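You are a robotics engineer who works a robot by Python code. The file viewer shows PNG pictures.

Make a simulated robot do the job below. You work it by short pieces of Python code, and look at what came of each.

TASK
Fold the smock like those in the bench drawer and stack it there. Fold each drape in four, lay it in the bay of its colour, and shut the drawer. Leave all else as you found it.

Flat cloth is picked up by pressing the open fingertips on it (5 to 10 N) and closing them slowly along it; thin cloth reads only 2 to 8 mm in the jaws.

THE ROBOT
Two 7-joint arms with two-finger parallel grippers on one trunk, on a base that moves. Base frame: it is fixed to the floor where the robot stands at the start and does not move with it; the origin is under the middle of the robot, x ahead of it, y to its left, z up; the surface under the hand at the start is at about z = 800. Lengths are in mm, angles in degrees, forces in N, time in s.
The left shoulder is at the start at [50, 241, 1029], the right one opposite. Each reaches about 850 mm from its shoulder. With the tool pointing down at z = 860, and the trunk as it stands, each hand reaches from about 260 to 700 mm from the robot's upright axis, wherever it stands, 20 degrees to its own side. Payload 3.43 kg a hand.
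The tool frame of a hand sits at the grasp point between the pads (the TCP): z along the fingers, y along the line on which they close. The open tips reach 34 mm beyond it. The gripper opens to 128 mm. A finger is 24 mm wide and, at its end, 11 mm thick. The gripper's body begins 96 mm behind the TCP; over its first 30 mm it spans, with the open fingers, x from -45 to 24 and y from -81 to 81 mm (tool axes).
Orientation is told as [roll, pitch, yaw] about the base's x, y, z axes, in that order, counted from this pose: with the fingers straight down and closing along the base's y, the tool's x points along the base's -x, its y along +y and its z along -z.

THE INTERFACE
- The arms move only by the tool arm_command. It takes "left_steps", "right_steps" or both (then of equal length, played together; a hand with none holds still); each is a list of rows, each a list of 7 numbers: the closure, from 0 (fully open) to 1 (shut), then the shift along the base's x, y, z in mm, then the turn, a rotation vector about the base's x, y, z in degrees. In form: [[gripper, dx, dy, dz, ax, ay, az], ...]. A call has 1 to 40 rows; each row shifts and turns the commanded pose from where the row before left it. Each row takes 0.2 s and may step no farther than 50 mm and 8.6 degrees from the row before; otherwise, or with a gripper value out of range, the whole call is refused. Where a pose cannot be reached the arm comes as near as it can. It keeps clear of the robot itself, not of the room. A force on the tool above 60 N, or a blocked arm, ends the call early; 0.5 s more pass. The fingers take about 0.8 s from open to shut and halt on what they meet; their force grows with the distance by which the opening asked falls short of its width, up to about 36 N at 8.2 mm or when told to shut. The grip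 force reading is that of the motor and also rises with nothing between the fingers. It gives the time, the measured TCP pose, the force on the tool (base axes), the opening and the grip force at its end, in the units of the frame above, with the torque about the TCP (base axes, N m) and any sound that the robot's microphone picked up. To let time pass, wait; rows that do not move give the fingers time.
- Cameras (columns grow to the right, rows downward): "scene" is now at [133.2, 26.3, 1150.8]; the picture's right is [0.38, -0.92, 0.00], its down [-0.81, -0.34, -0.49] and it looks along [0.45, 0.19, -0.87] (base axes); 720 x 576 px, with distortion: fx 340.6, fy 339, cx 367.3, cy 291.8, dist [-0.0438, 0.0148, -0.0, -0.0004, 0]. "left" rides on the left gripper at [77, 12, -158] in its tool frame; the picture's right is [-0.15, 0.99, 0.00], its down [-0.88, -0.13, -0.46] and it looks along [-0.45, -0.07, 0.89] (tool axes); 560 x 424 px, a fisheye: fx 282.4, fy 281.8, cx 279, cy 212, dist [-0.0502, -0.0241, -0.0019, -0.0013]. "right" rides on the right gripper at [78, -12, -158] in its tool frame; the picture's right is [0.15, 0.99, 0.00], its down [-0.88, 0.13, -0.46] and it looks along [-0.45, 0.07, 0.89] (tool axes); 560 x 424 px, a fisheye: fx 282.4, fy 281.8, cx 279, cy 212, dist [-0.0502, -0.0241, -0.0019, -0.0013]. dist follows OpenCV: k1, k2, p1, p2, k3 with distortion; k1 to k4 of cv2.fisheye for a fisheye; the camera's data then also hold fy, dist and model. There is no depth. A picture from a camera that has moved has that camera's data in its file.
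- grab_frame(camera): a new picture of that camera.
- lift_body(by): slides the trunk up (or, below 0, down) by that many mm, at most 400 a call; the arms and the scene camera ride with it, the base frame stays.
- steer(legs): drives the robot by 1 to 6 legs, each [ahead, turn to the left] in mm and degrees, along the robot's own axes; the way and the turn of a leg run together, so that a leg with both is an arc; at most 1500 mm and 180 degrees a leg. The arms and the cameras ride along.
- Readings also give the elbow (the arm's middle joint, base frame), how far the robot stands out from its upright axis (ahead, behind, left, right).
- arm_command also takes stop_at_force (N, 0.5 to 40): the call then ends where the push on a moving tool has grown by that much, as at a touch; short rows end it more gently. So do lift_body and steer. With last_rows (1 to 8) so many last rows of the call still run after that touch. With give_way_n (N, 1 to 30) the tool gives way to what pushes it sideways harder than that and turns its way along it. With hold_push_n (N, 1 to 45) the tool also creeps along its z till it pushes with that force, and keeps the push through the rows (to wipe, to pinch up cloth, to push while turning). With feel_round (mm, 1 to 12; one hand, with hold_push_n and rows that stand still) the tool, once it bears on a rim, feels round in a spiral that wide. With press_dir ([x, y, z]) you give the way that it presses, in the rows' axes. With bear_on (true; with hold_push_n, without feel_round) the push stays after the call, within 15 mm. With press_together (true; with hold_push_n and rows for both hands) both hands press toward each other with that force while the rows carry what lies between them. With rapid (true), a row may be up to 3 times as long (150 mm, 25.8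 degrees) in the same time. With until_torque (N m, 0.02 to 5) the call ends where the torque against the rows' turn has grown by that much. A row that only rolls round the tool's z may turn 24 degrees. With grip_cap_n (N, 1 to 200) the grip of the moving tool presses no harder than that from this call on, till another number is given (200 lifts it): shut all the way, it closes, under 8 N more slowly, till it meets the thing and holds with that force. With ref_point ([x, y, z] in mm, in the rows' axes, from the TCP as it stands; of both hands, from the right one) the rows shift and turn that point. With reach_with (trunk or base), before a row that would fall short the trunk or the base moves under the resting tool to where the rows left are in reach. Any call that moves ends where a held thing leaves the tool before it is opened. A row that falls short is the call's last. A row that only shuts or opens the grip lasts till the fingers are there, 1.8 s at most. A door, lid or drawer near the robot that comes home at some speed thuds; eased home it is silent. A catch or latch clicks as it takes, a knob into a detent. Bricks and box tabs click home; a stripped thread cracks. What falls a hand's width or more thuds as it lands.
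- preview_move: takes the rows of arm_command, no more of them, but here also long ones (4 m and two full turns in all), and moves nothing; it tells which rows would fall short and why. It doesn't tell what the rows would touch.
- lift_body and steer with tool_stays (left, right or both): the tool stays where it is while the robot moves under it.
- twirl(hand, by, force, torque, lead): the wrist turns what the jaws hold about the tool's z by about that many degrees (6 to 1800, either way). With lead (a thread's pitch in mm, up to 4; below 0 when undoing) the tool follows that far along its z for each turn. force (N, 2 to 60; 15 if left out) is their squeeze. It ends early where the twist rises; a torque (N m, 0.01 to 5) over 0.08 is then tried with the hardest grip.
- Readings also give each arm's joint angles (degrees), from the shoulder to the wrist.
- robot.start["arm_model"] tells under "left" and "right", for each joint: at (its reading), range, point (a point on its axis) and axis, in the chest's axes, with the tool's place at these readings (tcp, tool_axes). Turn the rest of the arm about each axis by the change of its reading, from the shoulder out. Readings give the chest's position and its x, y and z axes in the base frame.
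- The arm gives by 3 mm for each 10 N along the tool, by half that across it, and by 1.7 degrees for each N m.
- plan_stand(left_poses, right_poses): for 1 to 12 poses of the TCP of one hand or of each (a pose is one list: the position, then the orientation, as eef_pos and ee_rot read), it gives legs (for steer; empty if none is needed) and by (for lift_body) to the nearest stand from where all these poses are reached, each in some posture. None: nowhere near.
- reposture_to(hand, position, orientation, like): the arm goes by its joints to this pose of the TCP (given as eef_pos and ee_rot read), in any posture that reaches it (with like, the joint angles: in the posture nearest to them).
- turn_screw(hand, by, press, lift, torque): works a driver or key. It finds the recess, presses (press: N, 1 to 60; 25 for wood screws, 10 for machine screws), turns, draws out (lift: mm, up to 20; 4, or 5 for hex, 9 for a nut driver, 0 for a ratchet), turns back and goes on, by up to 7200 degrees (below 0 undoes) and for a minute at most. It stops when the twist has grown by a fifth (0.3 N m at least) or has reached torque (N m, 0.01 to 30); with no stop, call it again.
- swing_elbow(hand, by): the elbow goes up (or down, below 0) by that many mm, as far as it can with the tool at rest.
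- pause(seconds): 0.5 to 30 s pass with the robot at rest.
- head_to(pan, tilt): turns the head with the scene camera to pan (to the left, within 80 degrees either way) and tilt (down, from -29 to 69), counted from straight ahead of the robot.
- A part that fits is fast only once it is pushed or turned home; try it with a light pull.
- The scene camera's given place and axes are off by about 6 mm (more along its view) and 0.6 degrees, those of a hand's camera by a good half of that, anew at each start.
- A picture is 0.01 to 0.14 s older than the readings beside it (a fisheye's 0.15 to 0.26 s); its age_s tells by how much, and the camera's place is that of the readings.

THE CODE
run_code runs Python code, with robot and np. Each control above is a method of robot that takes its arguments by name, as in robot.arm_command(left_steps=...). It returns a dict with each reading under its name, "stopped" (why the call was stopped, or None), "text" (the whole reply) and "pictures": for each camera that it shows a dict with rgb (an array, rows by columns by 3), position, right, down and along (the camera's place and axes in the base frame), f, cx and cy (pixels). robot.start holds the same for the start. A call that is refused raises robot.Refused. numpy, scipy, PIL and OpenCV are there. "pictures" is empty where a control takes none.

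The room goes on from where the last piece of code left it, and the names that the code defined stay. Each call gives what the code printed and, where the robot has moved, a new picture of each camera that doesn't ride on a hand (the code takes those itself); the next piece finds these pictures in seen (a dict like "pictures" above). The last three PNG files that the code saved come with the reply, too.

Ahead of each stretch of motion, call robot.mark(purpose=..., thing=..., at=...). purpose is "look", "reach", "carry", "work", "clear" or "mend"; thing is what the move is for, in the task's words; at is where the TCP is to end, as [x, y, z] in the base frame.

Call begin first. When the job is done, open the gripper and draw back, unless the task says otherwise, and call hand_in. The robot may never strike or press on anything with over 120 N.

Request:
begin()

```text
The code runs in /workdir/runs/start0.
t: 0.0
left_eef_pos: [303.1, 408.7, 884.1]
left_ee_rot: [0.0, -0.2, 0.0]
left_ft_force: [-0.4, -0.6, 0.0]
left_torque: [0.01, -0.01, 0.0]
left_width: 128.1
left_grip_force: 0.1
left_joint angles: [18.7, 114.7, -13.7, 125.1, 112.9, -82.0, 26.5]
left_elbow: [28.8, 523.4, 1153.0]
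right_eef_pos: [438.8, 2.5, 929.1]
right_ee_rot: [-0.1, 0.0, 0.0]
right_ft_force: [0.8, 0.1, 0.2]
right_torque: [-0.02, -0.01, 0.02]
right_width: 127.9
right_grip_force: 0.0
right_joint angles: [100.9, 10.0, -79.1, 84.2, -80.3, 103.6, -103.6]
right_elbow: [354.4, -275.3, 1091.0]
trunk travel left (down, up): [-200.0, 201.0]
robot x, y, heading: [2.6, 1.8, 0.2]
stands out: [485.0, 280.0, 596.0, 337.0]
chest position: [0.1, -0.4, 1028.4]
chest axes: [[1.0, 0.0, 0.0], [0.0, 1.0, 0.0], [0.0, 0.0, 1.0]]
head pan, tilt: [22.6, 60.9]
at 0 s; pictures: scene
```

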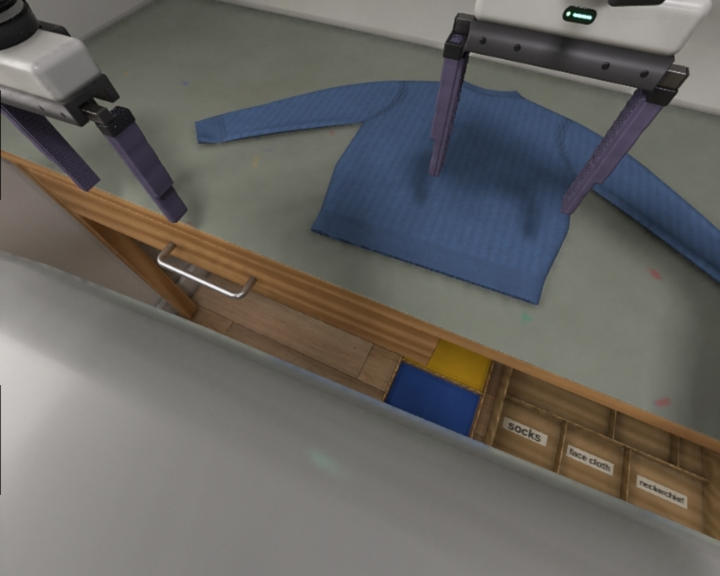

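```python
from PIL import Image
import cv2, json
print(robot.start.keys())
for k,v in robot.start.items():
    if k not in ('pictures','text'): print(k, v)
def save(p,name,scale=1):
    im=Image.fromarray(p['rgb'])
    if scale!=1: im=im.resize((int(im.width*scale),int(im.height*scale)),Image.LANCZOS)
    im.save(name)
for c in ['left','right']:
    r=robot.grab_frame(camera=c)
    p=r['pictures'][c]
    print({k:v for k,v in p.items() if k!='rgb'})
    save(p,c+'.png',1.5)
print({k:v for k,v in robot.start['pictures']['scene'].items() if k!='rgb'})
```

```text
dict_keys(['stopped', 'text', 't', 'left_eef_pos', 'left_ee_rot', 'left_ft_force', 'left_torque', 'left_width', 'left_grip_force', 'left_joint angles', 'left_elbow', 'right_eef_pos', 'right_ee_rot', 'right_ft_force', 'right_torque', 'right_width', 'right_grip_force', 'right_joint angles', 'right_elbow', 'trunk travel left (down, up)', 'robot x, y, heading', 'stands out', 'chest position', 'chest axes', 'head pan, tilt', 'pictures', 'arm_model'])
stopped None
t 0.0
left_eef_pos [303.1, 408.7, 884.1]
left_ee_rot [0.0, -0.2, 0.0]
left_ft_force [-0.4, -0.6, 0.0]
left_torque [0.01, -0.01, 0.0]
left_width 128.1
left_grip_force 0.1
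left_joint angles [18.7, 114.7, -13.7, 125.1, 112.9, -82.0, 26.5]
left_elbow [28.8, 523.4, 1153.0]
right_eef_pos [438.8, 2.5, 929.1]
right_ee_rot [-0.1, 0.0, 0.0]
right_ft_force [0.8, 0.1, 0.2]
right_torque [-0.02, -0.01, 0.02]
right_width 127.9
right_grip_force 0.0
right_joint angles [100.9, 10.0, -79.1, 84.2, -80.3, 103.6, -103.6]
right_elbow [354.4, -275.3, 1091.0]
trunk travel left (down, up) [-200.0, 201.0]
robot x, y, heading [2.6, 1.8, 0.2]
stands out [485.0, 280.0, 596.0, 337.0]
chest position [0.1, -0.4, 1028.4]
chest axes [[1.0, 0.0, 0.0], [0.0, 1.0, 0.0], [0.0, 0.0, 1.0]]
head pan, tilt [22.6, 60.9]
arm_model {'left': {'at': [18.72, 114.71, -13.7, 125.13, 112.87, -81.96, 26.51], 'range': [[-66.0, 170.0], [-23.0, 147.0], [-147.0, 147.0], [2.0, 144.0], [-164.0, 164.0], [-115.0, 115.0], [-172.0, 172.0]], 'point': [[50.0, 176.8, 0.0], [50.0, 241.2, 0.0], [37.5, 325.6, 36.8], [28.2, 524.7, 124.9], [122.5, 498.3, 119.2], [303.3, 408.2, 90.8], [303.3, 408.3, 35.8]], 'axis': [[0.0, -1.0, 0.0], [0.9471, 0.0, 0.321], [0.1342, -0.9084, -0.3959], [0.0591, 0.4062, -0.9119], [-0.8863, 0.4417, 0.1393], [-0.4462, -0.8949, -0.0013], [-0.001, -0.001, 1.0]], 'slides': [False, False, False, False, False, False, False], 'tcp': [303.5, 408.5, -145.2], 'tool_axes': [[-1.0, -0.0001, -0.001], [-0.0001, 1.0, 0.001], [0.001, 0.001, -1.0]]}, 'right': {'at': [100.94, 9.98, -79.11, 84.16, -80.3, 103.6, -103.65], 'range': [[-66.0, 170.0], [-23.0, 147.0], [-147.0, 147.0], [2.0, 144.0], [-164.0, 164.0], [-115.0, 115.0], [-172.0, 172.0]], 'point': [[50.0, -176.7, 0.0], [50.0, -241.1, 0.0], [139.9, -257.3, 17.4], [352.4, -275.6, 62.3], [393.4, -190.3, 88.2], [440.1, 2.4, 136.3], [440.1, 2.4, 81.3]], 'axis': [[0.0, -1.0, 0.0], [0.1897, 0.0, -0.9818], [0.967, -0.1734, 0.1868], [-0.2185, -0.186, 0.9579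], [0.2291, 0.9444, 0.2357], [-0.9718, 0.2357, 0.0001], [0.0001, 0.0005, -1.0]], 'slides': [False, False, False, False, False, False, False], 'tcp': [440.1, 2.5, -99.7], 'tool_axes': [[-1.0, -0.0003, -0.0001], [-0.0003, 1.0, 0.0005], [0.0001, 0.0005, -1.0]]}}
{'position': array([ 226.9,  418.8, 1042.3]), 'right': array([1.471e-01, 9.891e-01, 2.000e-04]), 'down': array([ 0.88  , -0.1309,  0.4566]), 'along': array([ 0.4516, -0.067 , -0.8897]), 'f': 282.4, 'cx': 279.0, 'cy': 212.0, 'fy': 281.8, 'dist': array([-0.0502, -0.0241, -0.0019, -0.0013]), 'model': 'fisheye', 'age_s': 0.237}
{'position': array([ 362.4,  -10.8, 1088.2]), 'right': array([-1.468e-01,  9.892e-01, -8.000e-04]), 'down': array([0.8804, 0.131 , 0.4557]), 'along': array([ 0.4509,  0.0662, -0.8901]), 'f': 282.4, 'cx': 279.0, 'cy': 212.0, 'fy': 281.8, 'dist': array([-0.0502, -0.0241, -0.0019, -0.0013]), 'model': 'fisheye', 'age_s': 0.222}
{'position': array([ 133.2,   26.3, 1150.8]), 'right': array([ 0.384 , -0.9233,  0.    ]), 'down': array([-0.8068, -0.3355, -0.4863]), 'along': array([ 0.449 ,  0.1867, -0.8738]), 'f': 340.6, 'cx': 367.3, 'cy': 291.8, 'fy': 339.0, 'dist': array([-0.0438,  0.0148, -0.    , -0.0004,  0.    ]), 'model': 'radial', 'age_s': 0.037}
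at 0 s; pictures: left.png, right.png
```

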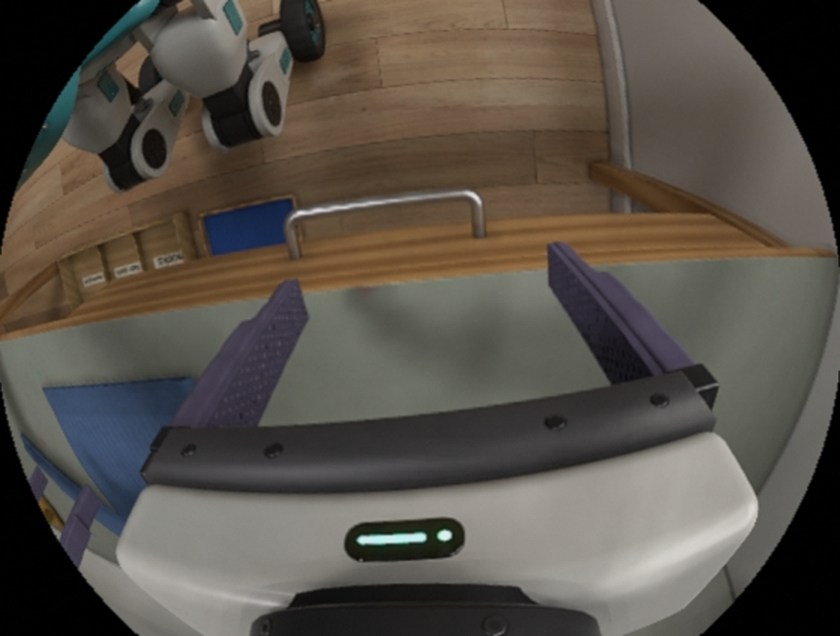

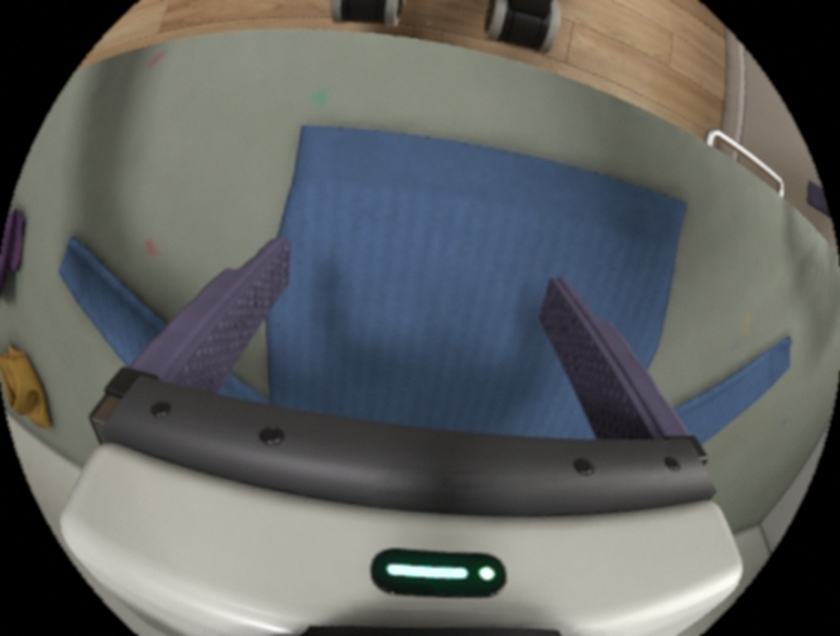

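```python
robot.mark(purpose="look", thing="bench and drapes", at=[438.8,2.5,929.1])
r=robot.head_to(pan=-45,tilt=45)
print(r['text'])
pA=r['pictures'].get('scene') or robot.grab_frame(camera='scene')['pictures']['scene']
save(pA,'a.png',2)
```

```text
t: 1.8
left_eef_pos: [303.1, 408.7, 884.1]
left_ee_rot: [0.0, -0.2, 0.0]
left_ft_force: [-0.5, -0.1, 0.2]
left_torque: [-0.03, 0.03, 0.0]
left_width: 128.1
left_grip_force: 0.2
left_joint angles: [18.7, 114.7, -13.7, 125.1, 112.9, -82.0, 26.5]
left_elbow: [28.8, 523.4, 1153.0]
right_eef_pos: [438.8, 2.5, 929.1]
right_ee_rot: [-0.1, 0.0, 0.0]
right_ft_force: [0.5, -0.1, -0.5]
right_torque: [0.0, -0.02, 0.03]
right_width: 127.9
right_grip_force: 0.1
right_joint angles: [100.9, 10.0, -79.1, 84.2, -80.3, 103.6, -103.6]
right_elbow: [354.4, -275.3, 1091.0]
trunk travel left (down, up): [-200.0, 201.0]
robot x, y, heading: [2.6, 1.8, 0.2]
stands out: [485.0, 280.0, 596.0, 337.0]
chest position: [0.1, -0.4, 1028.4]
chest axes: [[1.0, 0.0, 0.0], [0.0, 1.0, 0.0], [0.0, 0.0, 1.0]]
head pan, tilt: [-45.1, 44.9]
at 2 s; pictures: scene, a.png
```

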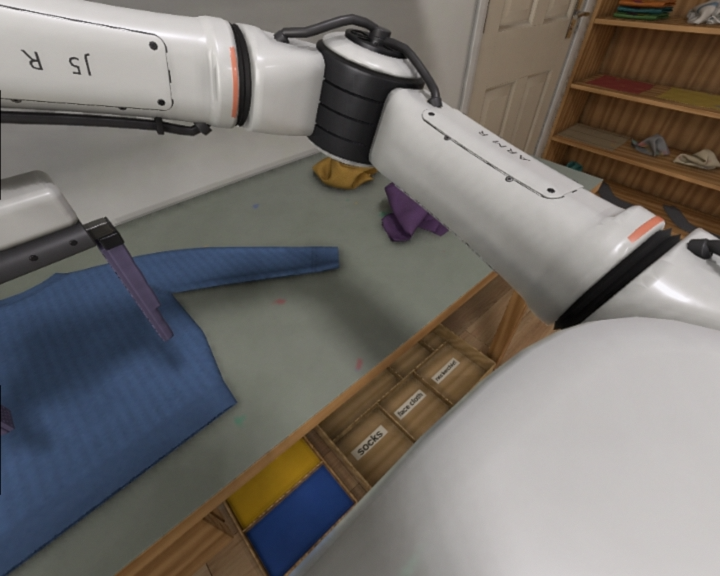

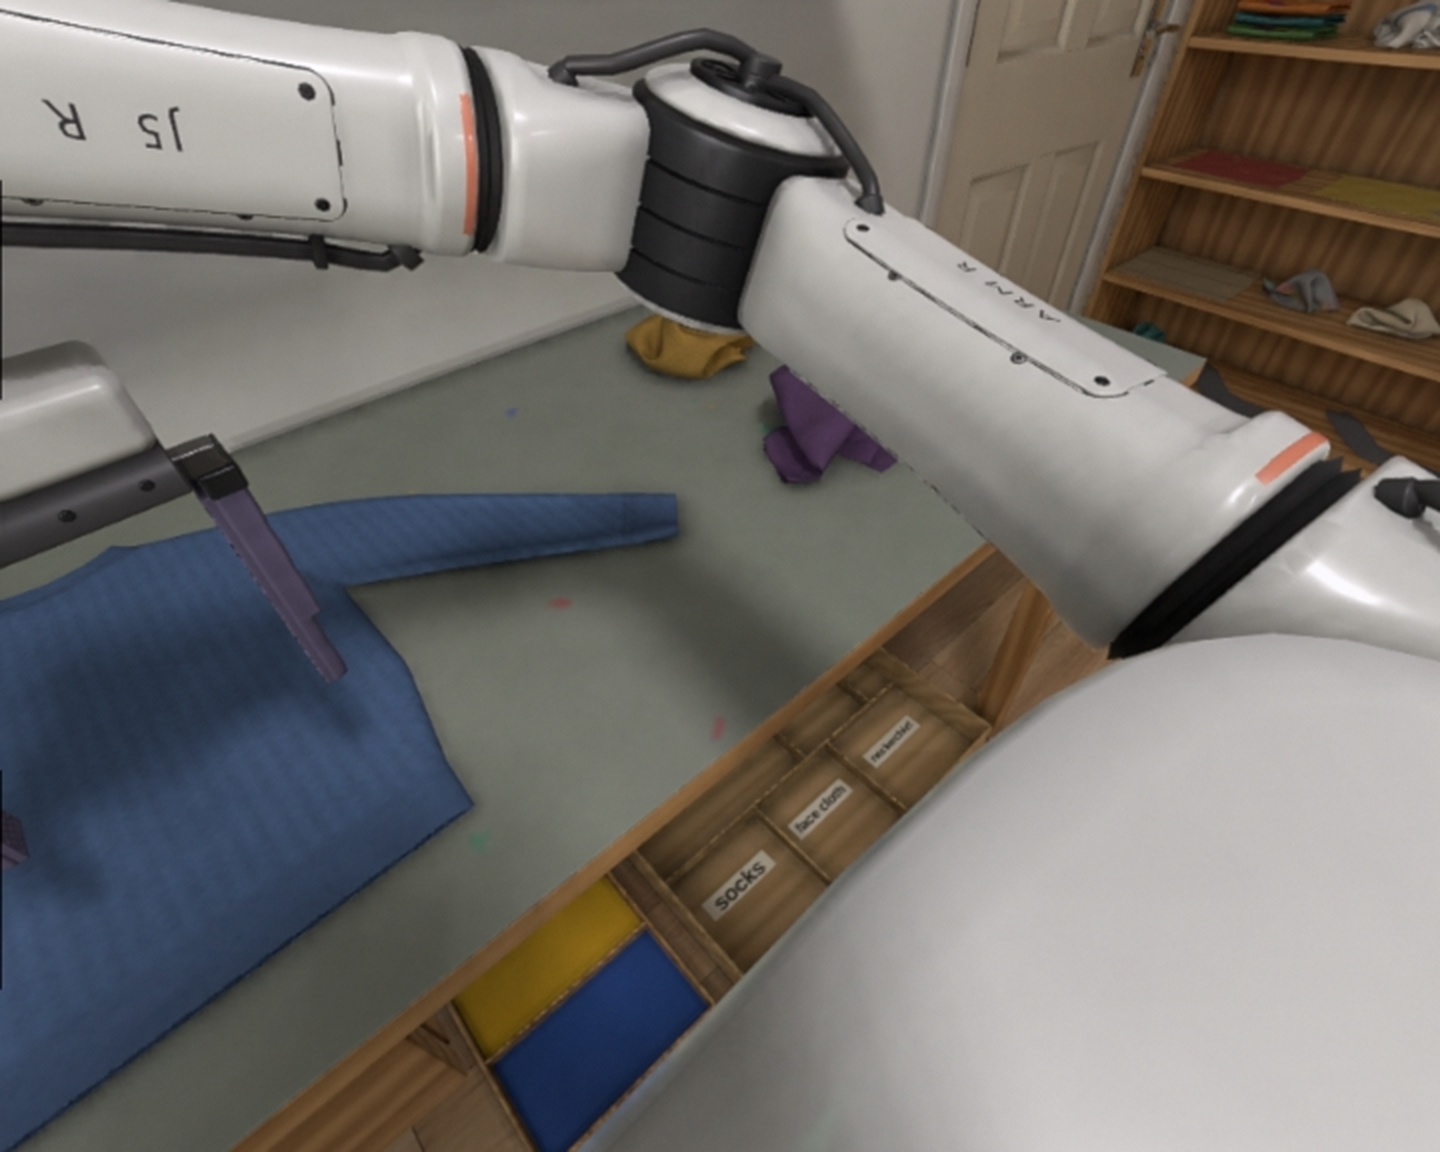

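```python
def ray(p,uv):
    uv=np.array(uv,float).reshape(-1,1,2)
    K=np.array([[p['f'],0,p['cx']],[0,p.get('fy',p['f']),p['cy']],[0,0,1.]])
    if p['model']=='fisheye':
        n=cv2.fisheye.undistortPoints(uv,K,np.array(p['dist'],float))
    else:
        n=cv2.undistortPointsIter(uv,K,np.array(p['dist'],float),None,None,(3,100,1e-9))
    n=n.reshape(-1,2)
    d=n[:,:1]*p['right']+n[:,1:]*p['down']+p['along']
    return d/np.linalg.norm(d,axis=1,keepdims=True)
def hit(p,uv,z=800):
    d=ray(p,uv); o=np.array(p['position'])
    return o+d*((z-o[2])/d[:,2:3])
def proj(p,P):
    P=np.array(P,float).reshape(-1,3)-p['position']
    R=np.array([p['right'],p['down'],p['along']])
    c=P@R.T
    x=c[:,0];y=c[:,1];z=c[:,2]
    k=np.array(p['dist'],float)
    if p['model']=='fisheye':
        rr=np.hypot(x,y)+1e-9; th=np.arctan2(rr,z)
        td=th*(1+k[0]*th**2+k[1]*th**4+k[2]*th**6+k[3]*th**8)
        u=x/rr*td; v=y/rr*td
        bad=th>1.45
    else:
        zz=np.where(z>1e-3,z,1e-3)
        a=x/zz;b=y/zz;r2=a*a+b*b
        g=1+k[0]*r2+k[1]*r2**2+k[4]*r2**3
        u=a*g+2*k[2]*a*b+k[3]*(r2+2*a*a); v=b*g+k[2]*(r2+2*b*b)+2*k[3]*a*b
        bad=(z<=1e-3)|(r2>4)
    o=np.stack([u*p['f']+p['cx'],v*p.get('fy',p['f'])+p['cy']],1)
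    o[bad]=-1e4
    return o
def tri(obs):
    A=np.zeros((3,3));b=np.zeros(3);L=[]
    for p,uv in obs:
        d=ray(p,uv)[0];M=np.eye(3)-np.outer(d,d);A+=M;b+=M@p['position'];L.append((M,p['position']))
    X=np.linalg.solve(A,b)
    return X.round(1),[round(float(np.linalg.norm(M@(X-o))),1) for M,o in L]
def ortho(p,xr,yr,z=800,s=1.0,name=None,grid=50):
    # top view: up = +x, left = +y
    xs=np.arange(xr[1],xr[0],-1/s); ys=np.arange(yr[1],yr[0],-1/s)
    X,Y=np.meshgrid(xs,ys,indexing='ij')
    uv=proj(p,np.stack([X.ravel(),Y.ravel(),np.full(X.size,z)],1)).astype(np.float32)
    im=cv2.remap(p['rgb'],uv[:,0].reshape(X.shape),uv[:,1].reshape(X.shape),cv2.INTER_CUBIC)
    if grid:
        ov=im.copy()
        for x in np.arange(np.ceil(xr[0]/grid)*grid,xr[1],grid):
            rr=int(round((xr[1]-x)*s)); cv2.line(ov,(0,rr),(im.shape[1],rr),(255,255,255),1)
        for y in np.arange(np.ceil(yr[0]/grid)*grid,yr[1],grid):
            cc=int(round((yr[1]-y)*s)); cv2.line(ov,(cc,0),(cc,im.shape[0]),(255,255,255),1)
        im=cv2.addWeighted(ov,0.25,im,0.75,0)
        for x in np.arange(np.ceil(xr[0]/grid)*grid,xr[1],grid):
            rr=int(round((xr[1]-x)*s)); cv2.putText(im,str(int(x)),(2,rr-2),0,0.4,(255,255,0),1)
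        for y in np.arange(np.ceil(yr[0]/grid)*grid,yr[1],grid):
            cc=int(round((yr[1]-y)*s)); cv2.putText(im,str(int(y)),(cc+2,12),0,0.4,(255,255,0),1)
    if name: Image.fromarray(im).save(name)
    return im
def G(c): return robot.grab_frame(camera=c)['pictures'][c]
p0=robot.start['pictures']['scene']
pL0=G('left');pR0=G('right')
ortho(p0,(200,900),(-700,700),800,1.0,'o0.png')
ortho(pA,(200,900),(-1200,200),800,1.0,'o1.png')
robot.mark(purpose="look", thing="bench drawer and room", at=[303,409,884])
r=robot.head_to(pan=45,tilt=40)
pB=G('scene'); save(pB,'b.png',2)
```

```text
at 4 s; pictures: scene, o0.png, o1.png, b.png
```

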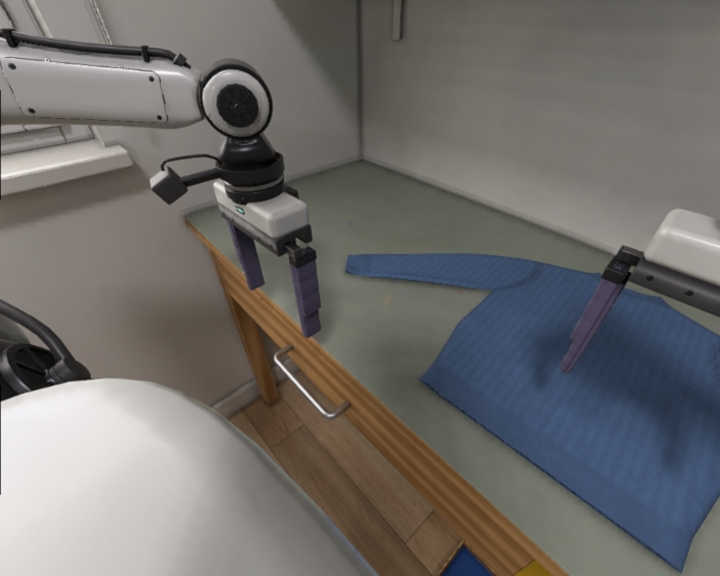

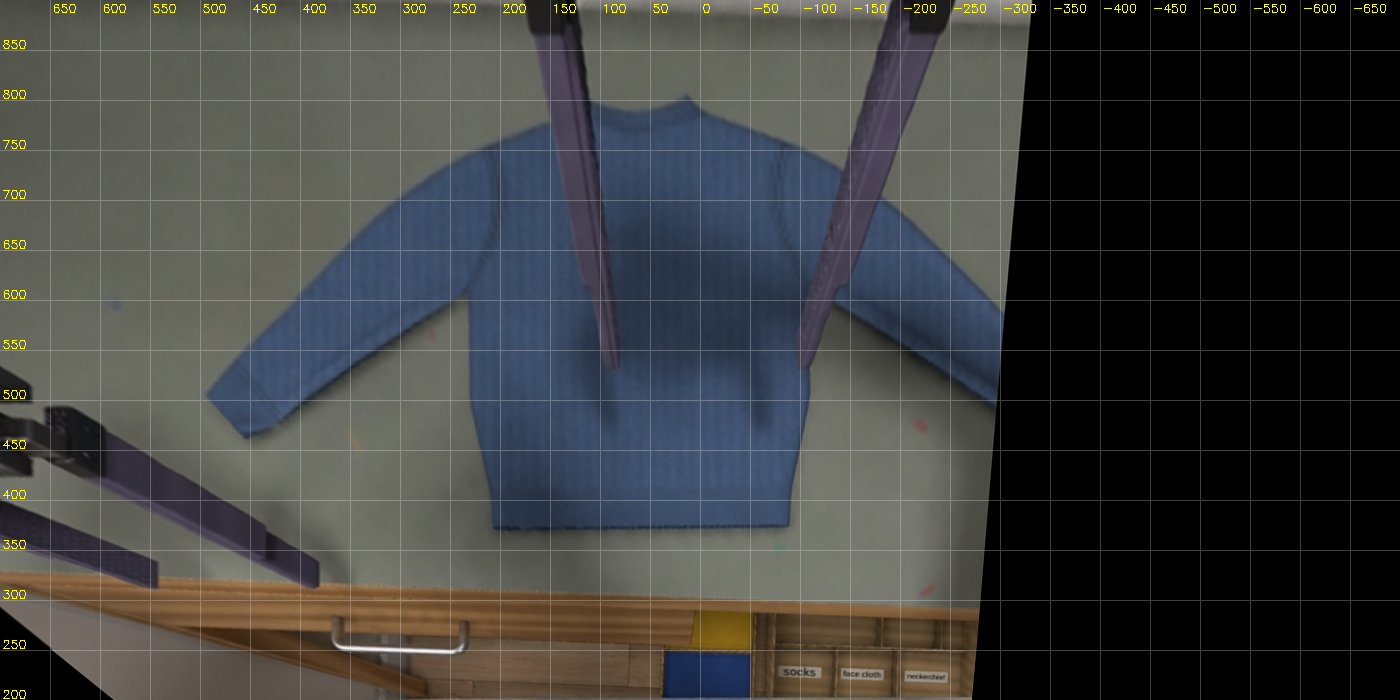

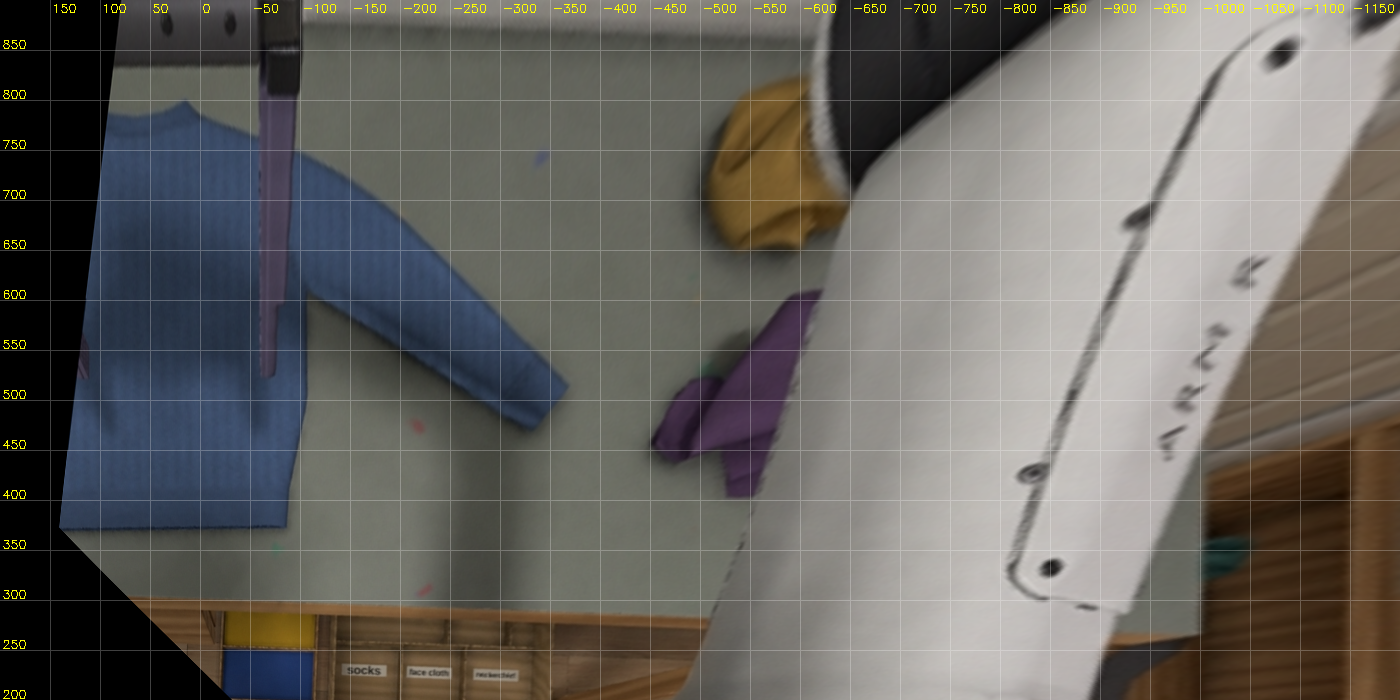

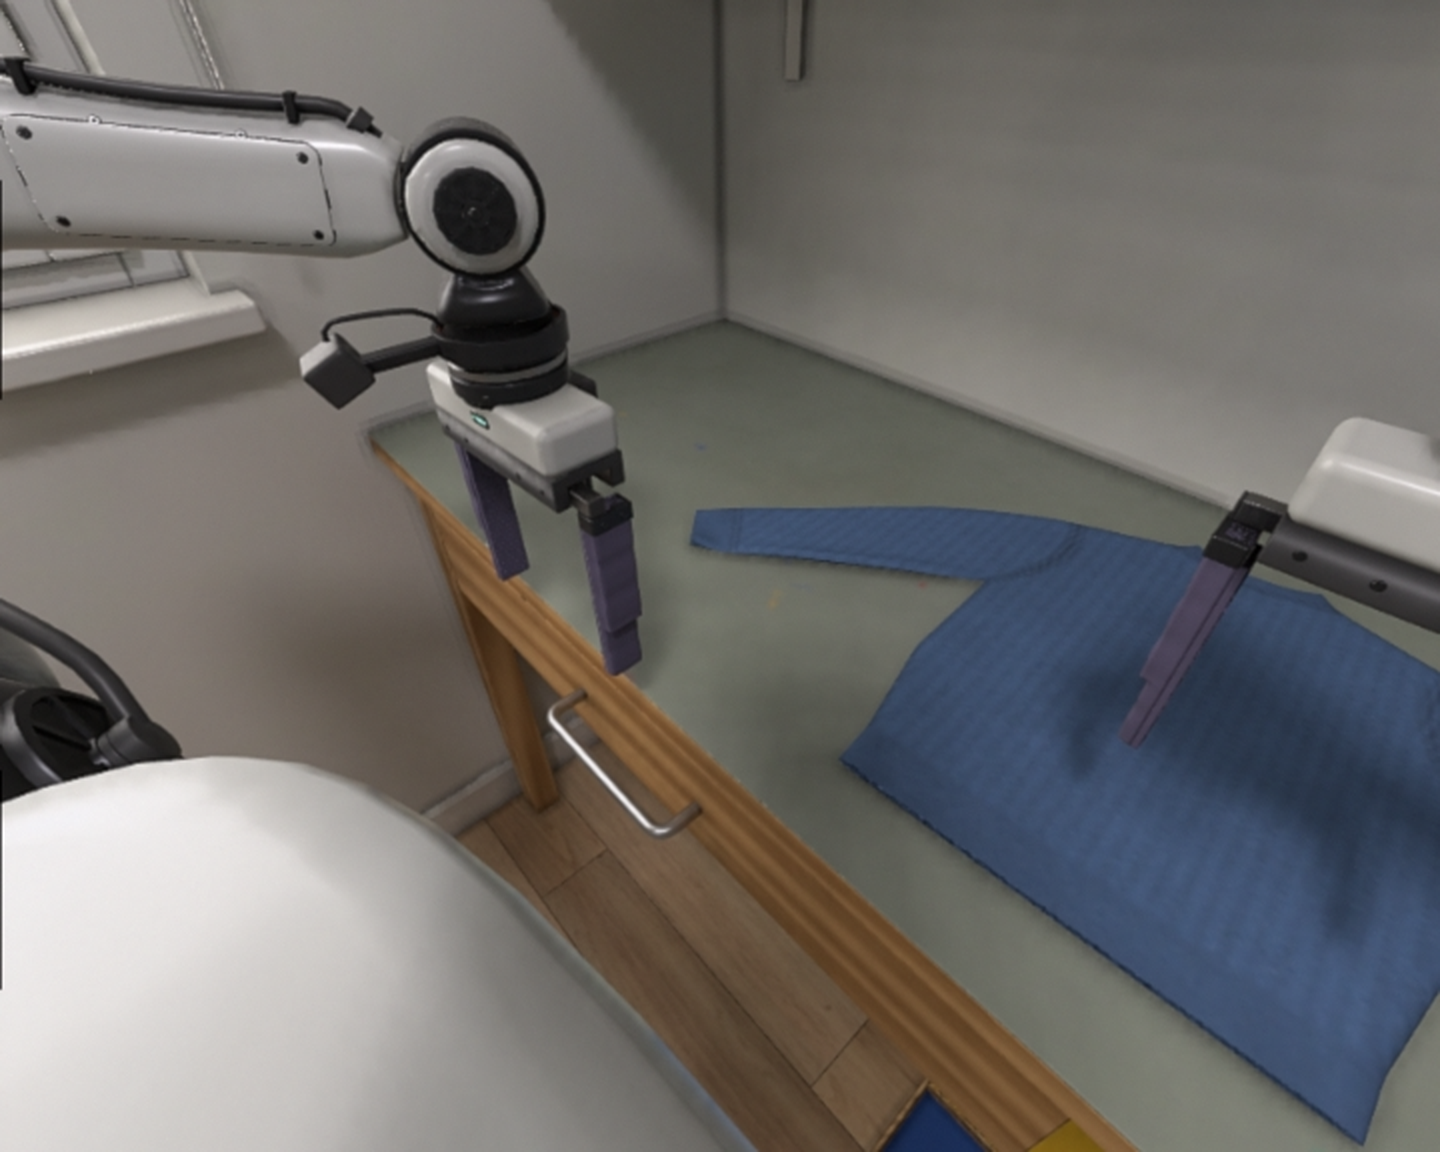

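```python
def crop(p,box,name,s=4):
    im=Image.fromarray(p['rgb']).crop(box); im=im.resize((im.width*s,im.height*s),Image.BICUBIC); im.save(name); return im
print(pA['position'],pB['position'])
print('socks',tri([(p0,(525,432)),(pA,(370,443)),(pL0,(168/1.5,260/1.5))]))
print('hem L',tri([(p0,(312,229)),(pB,(421,380)),(pR0,(686/1.5,203/1.5))]))
print('hem R',tri([(p0,(538,304)),(pA,(236,402)),(pB,(682,572)),(pR0,(303/1.5,127/1.5))]))
print('handle L',tri([(p0,(160,260)),(pB,(276,357)),(pL0,(475/1.5,195/1.5))]))
print('handle R',tri([(p0,(240,296)),(pB,(329,416)),(pL0,(292/1.5,216/1.5))]))
crop(p0,(360,320,720,560),'c0.png',4)
crop(pL0,(0,0,280,240),'c1.png',4)
crop(pA,(180,280,560,576),'c2.png',3)
```

```text
[ 130.5  -60.5 1172.5] [ 133.2   63.3 1179.9]
socks (array([ 450.2, -393.2,  -22.4]), [3.2, 5.2, 4.8])
hem L (array([370.8, 203. , 805.6]), [1.2, 1.7, 2.7])
hem R (array([373.5, -87.5, 802.6]), [0.8, 2.8, 1.2, 1.3])
handle L (array([293. , 455.8, 698.9]), [2.4, 1.0, 2.5])
handle R (array([286.7, 300. , 696.4]), [1.3, 0.6, 1.8])
at 4 s; pictures: c0.png, c1.png, c2.png
```

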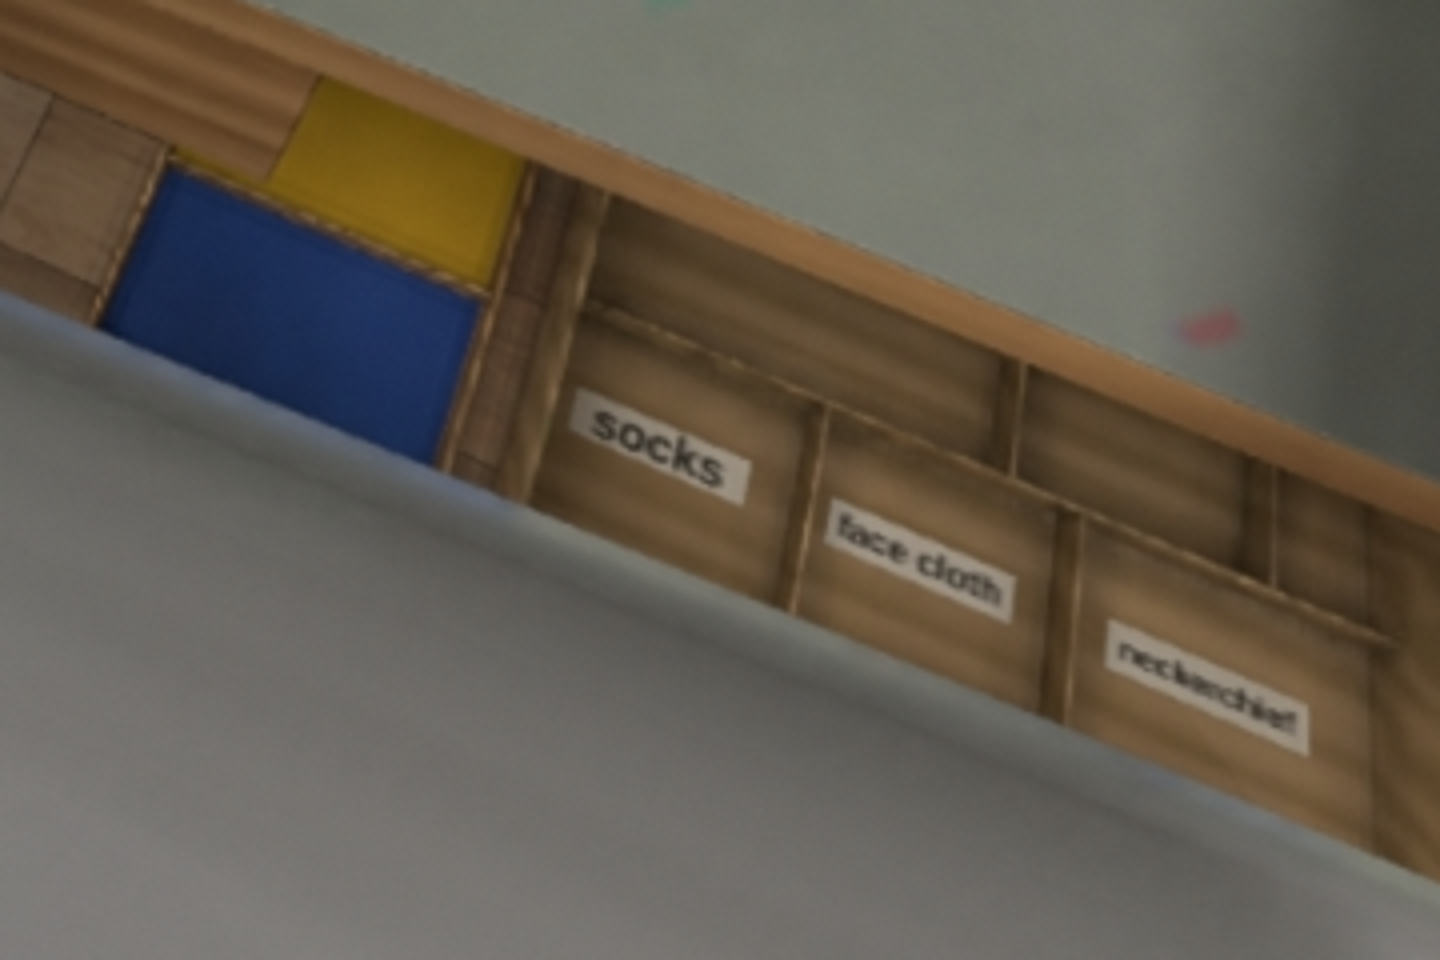

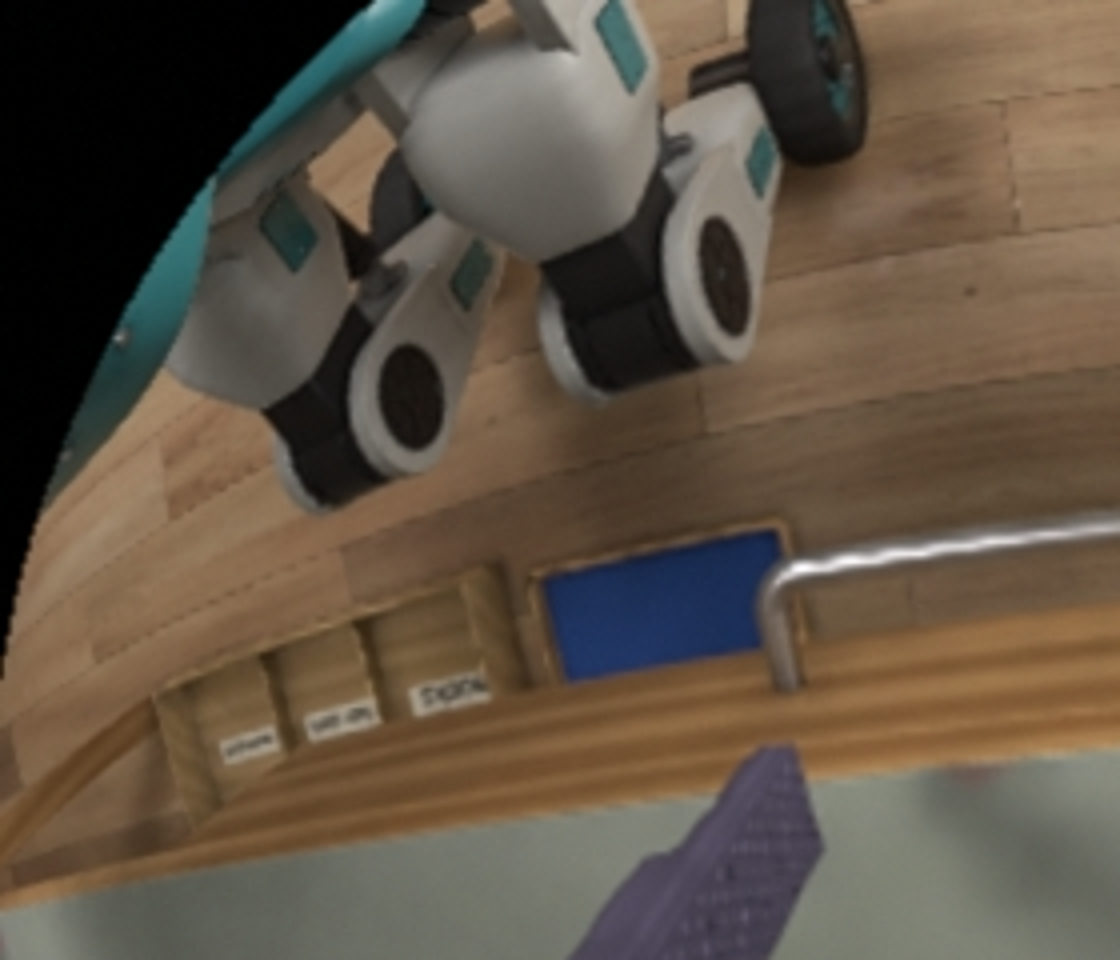

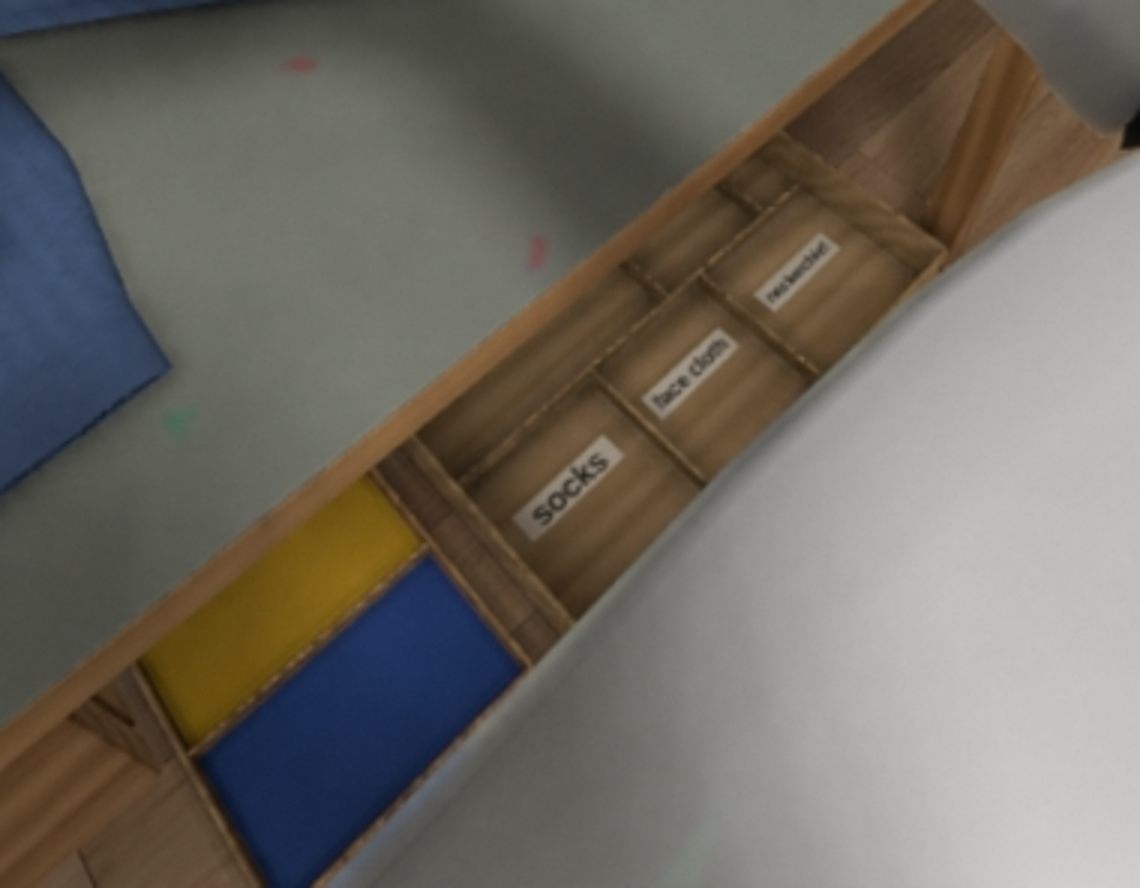

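```python
from scipy.spatial.transform import Rotation as Rot, Slerp
R0=np.diag([-1.,1,-1])
def Rm(rpy): return Rot.from_euler('xyz',rpy,degrees=True).as_matrix()@R0
def rpy(R): return Rot.from_matrix(R@R0.T).as_euler('xyz',degrees=True)
def Raxes(z,y):
    z=np.array(z,float);z/=np.linalg.norm(z);y=np.array(y,float);y-=z*(y@z);y/=np.linalg.norm(y)
    return np.stack([np.cross(y,z),y,z],1)
S=dict(r)
GR={'left':0.,'right':0.}
def upd(r,show=True):
    global S
    S=r
    if show: st()
    return r
def st():
    r=S
    print('t',r['t'],'stopped',r['stopped'],'base',r['robot x, y, heading'],'chest',r['chest position'])
    for h in ('left','right'):
        print(' ',h,r[h+'_eef_pos'],r[h+'_ee_rot'],'F',r[h+'_ft_force'],'w',r[h+'_width'],'g',r[h+'_grip_force'],'q',r[h+'_joint angles'],'elb',r[h+'_elbow'])
    known=('t:','left_','right_','trunk','robot x','stands','chest','head pan')
    for l in r['text'].split('\n'):
        if l and not l.startswith(known): print('  >',l)
def P(h): return np.array(S[h+'_eef_pos'],float)
def RR(h): return Rm(S[h+'_ee_rot'])
def g_of(w): return float(np.clip(1-w/128.,0,1))
def rows_from(p,R,poses):
    out=[]
    for (g,q,Q) in poses:
        d=np.array(q)-p; rv=Rot.from_matrix(Q@R.T).as_rotvec(degrees=True)
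        out.append([float(g)]+[float(x) for x in d]+[float(x) for x in rv]); p=np.array(q,float);R=Q
    return out
def seg(p,R,g,wps,step=40,rstep=7.5):
    # wps: (pos,R or None,g or None[,n]); straight pieces -> list of poses
    out=[];p=np.array(p,float)
    for w in wps:
        q=np.array(w[0],float) if w[0] is not None else p; Q=w[1] if w[1] is not None else R; g2=w[2] if w[2] is not None else g
        rv=Rot.from_matrix(Q@R.T).as_rotvec(degrees=True)
        n=max(1,int(np.ceil(max(np.linalg.norm(q-p)/step,np.linalg.norm(rv)/rstep))))
        if len(w)>3 and w[3]: n=w[3]
        for i in range(1,n+1):
            t=i/n; out.append((g+(g2-g)*t,p+(q-p)*t,Rot.from_rotvec(rv*t,degrees=True).as_matrix()@R))
        p,R,g=q,Q,g2
    return out
def mk(h,wps,**k): return rows_from(P(h),RR(h),seg(P(h),RR(h),GR[h],wps,**k))
def pad(a,n,h):
    g=a[-1][0] if a else GR[h]
    return a+[[g,0,0,0,0,0,0]]*(n-len(a))
def run(L=None,R=None,show=True,**k):
    if L and R:
        n=max(len(L),len(R));L=pad(L,n,'left');R=pad(R,n,'right')
    n=len(L or R)
    for i in range(0,n,40):
        a={}
        if L: a['left_steps']=L[i:i+40]
        if R: a['right_steps']=R[i:i+40]
        r=robot.arm_command(**a,**k)
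        if L: GR['left']=a['left_steps'][-1][0]
        if R: GR['right']=a['right_steps'][-1][0]
        upd(r,False)
        if r['stopped']: break
    if show: st()
    return r
def prev(L=None,R=None):
    a={}
    if L and R:
        n=max(len(L),len(R));L=pad(L,n,'left');R=pad(R,n,'right')
    if L:a['left_steps']=L[:40]
    if R:a['right_steps']=R[:40]
    r=robot.preview_move(**a); print(len(L or R),'rows:',r['text']); return r
# kinematics
AM=robot.start['arm_model']
def fk(h,q,full=False):
    m=AM[h];R=np.eye(3);t=np.zeros(3);pts=[];ax=[]
    for i in range(7):
        a=np.array(m['axis'][i]);c=np.array(m['point'][i])
        pts.append(R@c+t);ax.append(R@a)
        Q=Rot.from_rotvec(a/np.linalg.norm(a)*(q[i]-m['at'][i]),degrees=True).as_matrix()
        t=t+R@(c-Q@c);R=R@Q
    p=R@np.array(m['tcp'])+t;T=R@np.array(m['tool_axes']).T
    return (p,T,np.array(pts),np.array(ax)) if full else (p,T)
crop(pB,(180,250,420,480),'c0.png',5)
crop(p0,(0,130,300,340),'c1.png',4)
crop(pL0,(150,90,560,220),'c2.png',3)
for sgn in (1,-1):
  for a in (20,45):
    z=np.array([np.cos(np.radians(a)),0,-np.sin(np.radians(a))]); y=sgn*np.array([z[2],0,-z[0]])
    Rh=Rot.from_euler('z',-2.2,degrees=True).as_matrix()@Raxes(z,y)
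    tcp=np.array([290,378,697])-15*Rh[:,2]
    print(sgn,a,'toolx',Rh[:,0].round(2),rpy(Rh).round())
    prev(L=mk('left',[(tcp-Rh[:,2]*70,Rh,0.65),(tcp,None,None),(tcp+[-160,6,0],None,None)]))
```

```text
1 20 toolx [-0.04 -1.    0.  ] [-70.   0.  88.]
22 rows: left hand would fall short: row 13, 14, 15, 20, 21, 22 (row 13: joint 2, 5 at its end (1 is at the shoulder); short by 12.0 mm and 7.0 degrees; another posture of the arm reaches the last pose; with reach_with the robot looks for a place from which the rows are in reach)
1 45 toolx [-0.04 -1.    0.  ] [-45.   0.  88.]
20 rows: left hand would fall short: row 8, 9, 10, 11, 12, 13, 18, 19, 20 (row 8: joint 4 at its end (1 is at the shoulder); short by 11.0 mm and 7.0 degrees; another posture of the arm reaches the last pose; with reach_with the robot looks for a place from which the rows are in reach)
-1 20 toolx [0.04 1.   0.  ] [ 70.   0. -92.]
22 rows: left hand would fall short: row 4, 5, 6, 7, 8, 9, 10, 11, 12, 13, 14, 15, 20, 21, 22 (row 4: joint 4 at its end (1 is at the shoulder); short by 12.0 mm and 7.0 degrees; another posture of the arm reaches the last pose; with reach_with the robot looks for a place from which the rows are in reach)
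-1 45 toolx [0.04 1.   0.  ] [ 45.   0. -92.]
21 rows: left hand would fall short: row 5, 6, 7, 8, 9, 10, 11, 12, 13, 14, 18, 19, 20, 21 (row 5: joint 4 at its end (1 is at the shoulder); short by 10.0 mm and 6.0 degrees; another posture of the arm reaches the last pose; with reach_with the robot looks for a place from which the rows are in reach)
at 4 s; pictures: scene, c0.png, c1.png, c2.png
```

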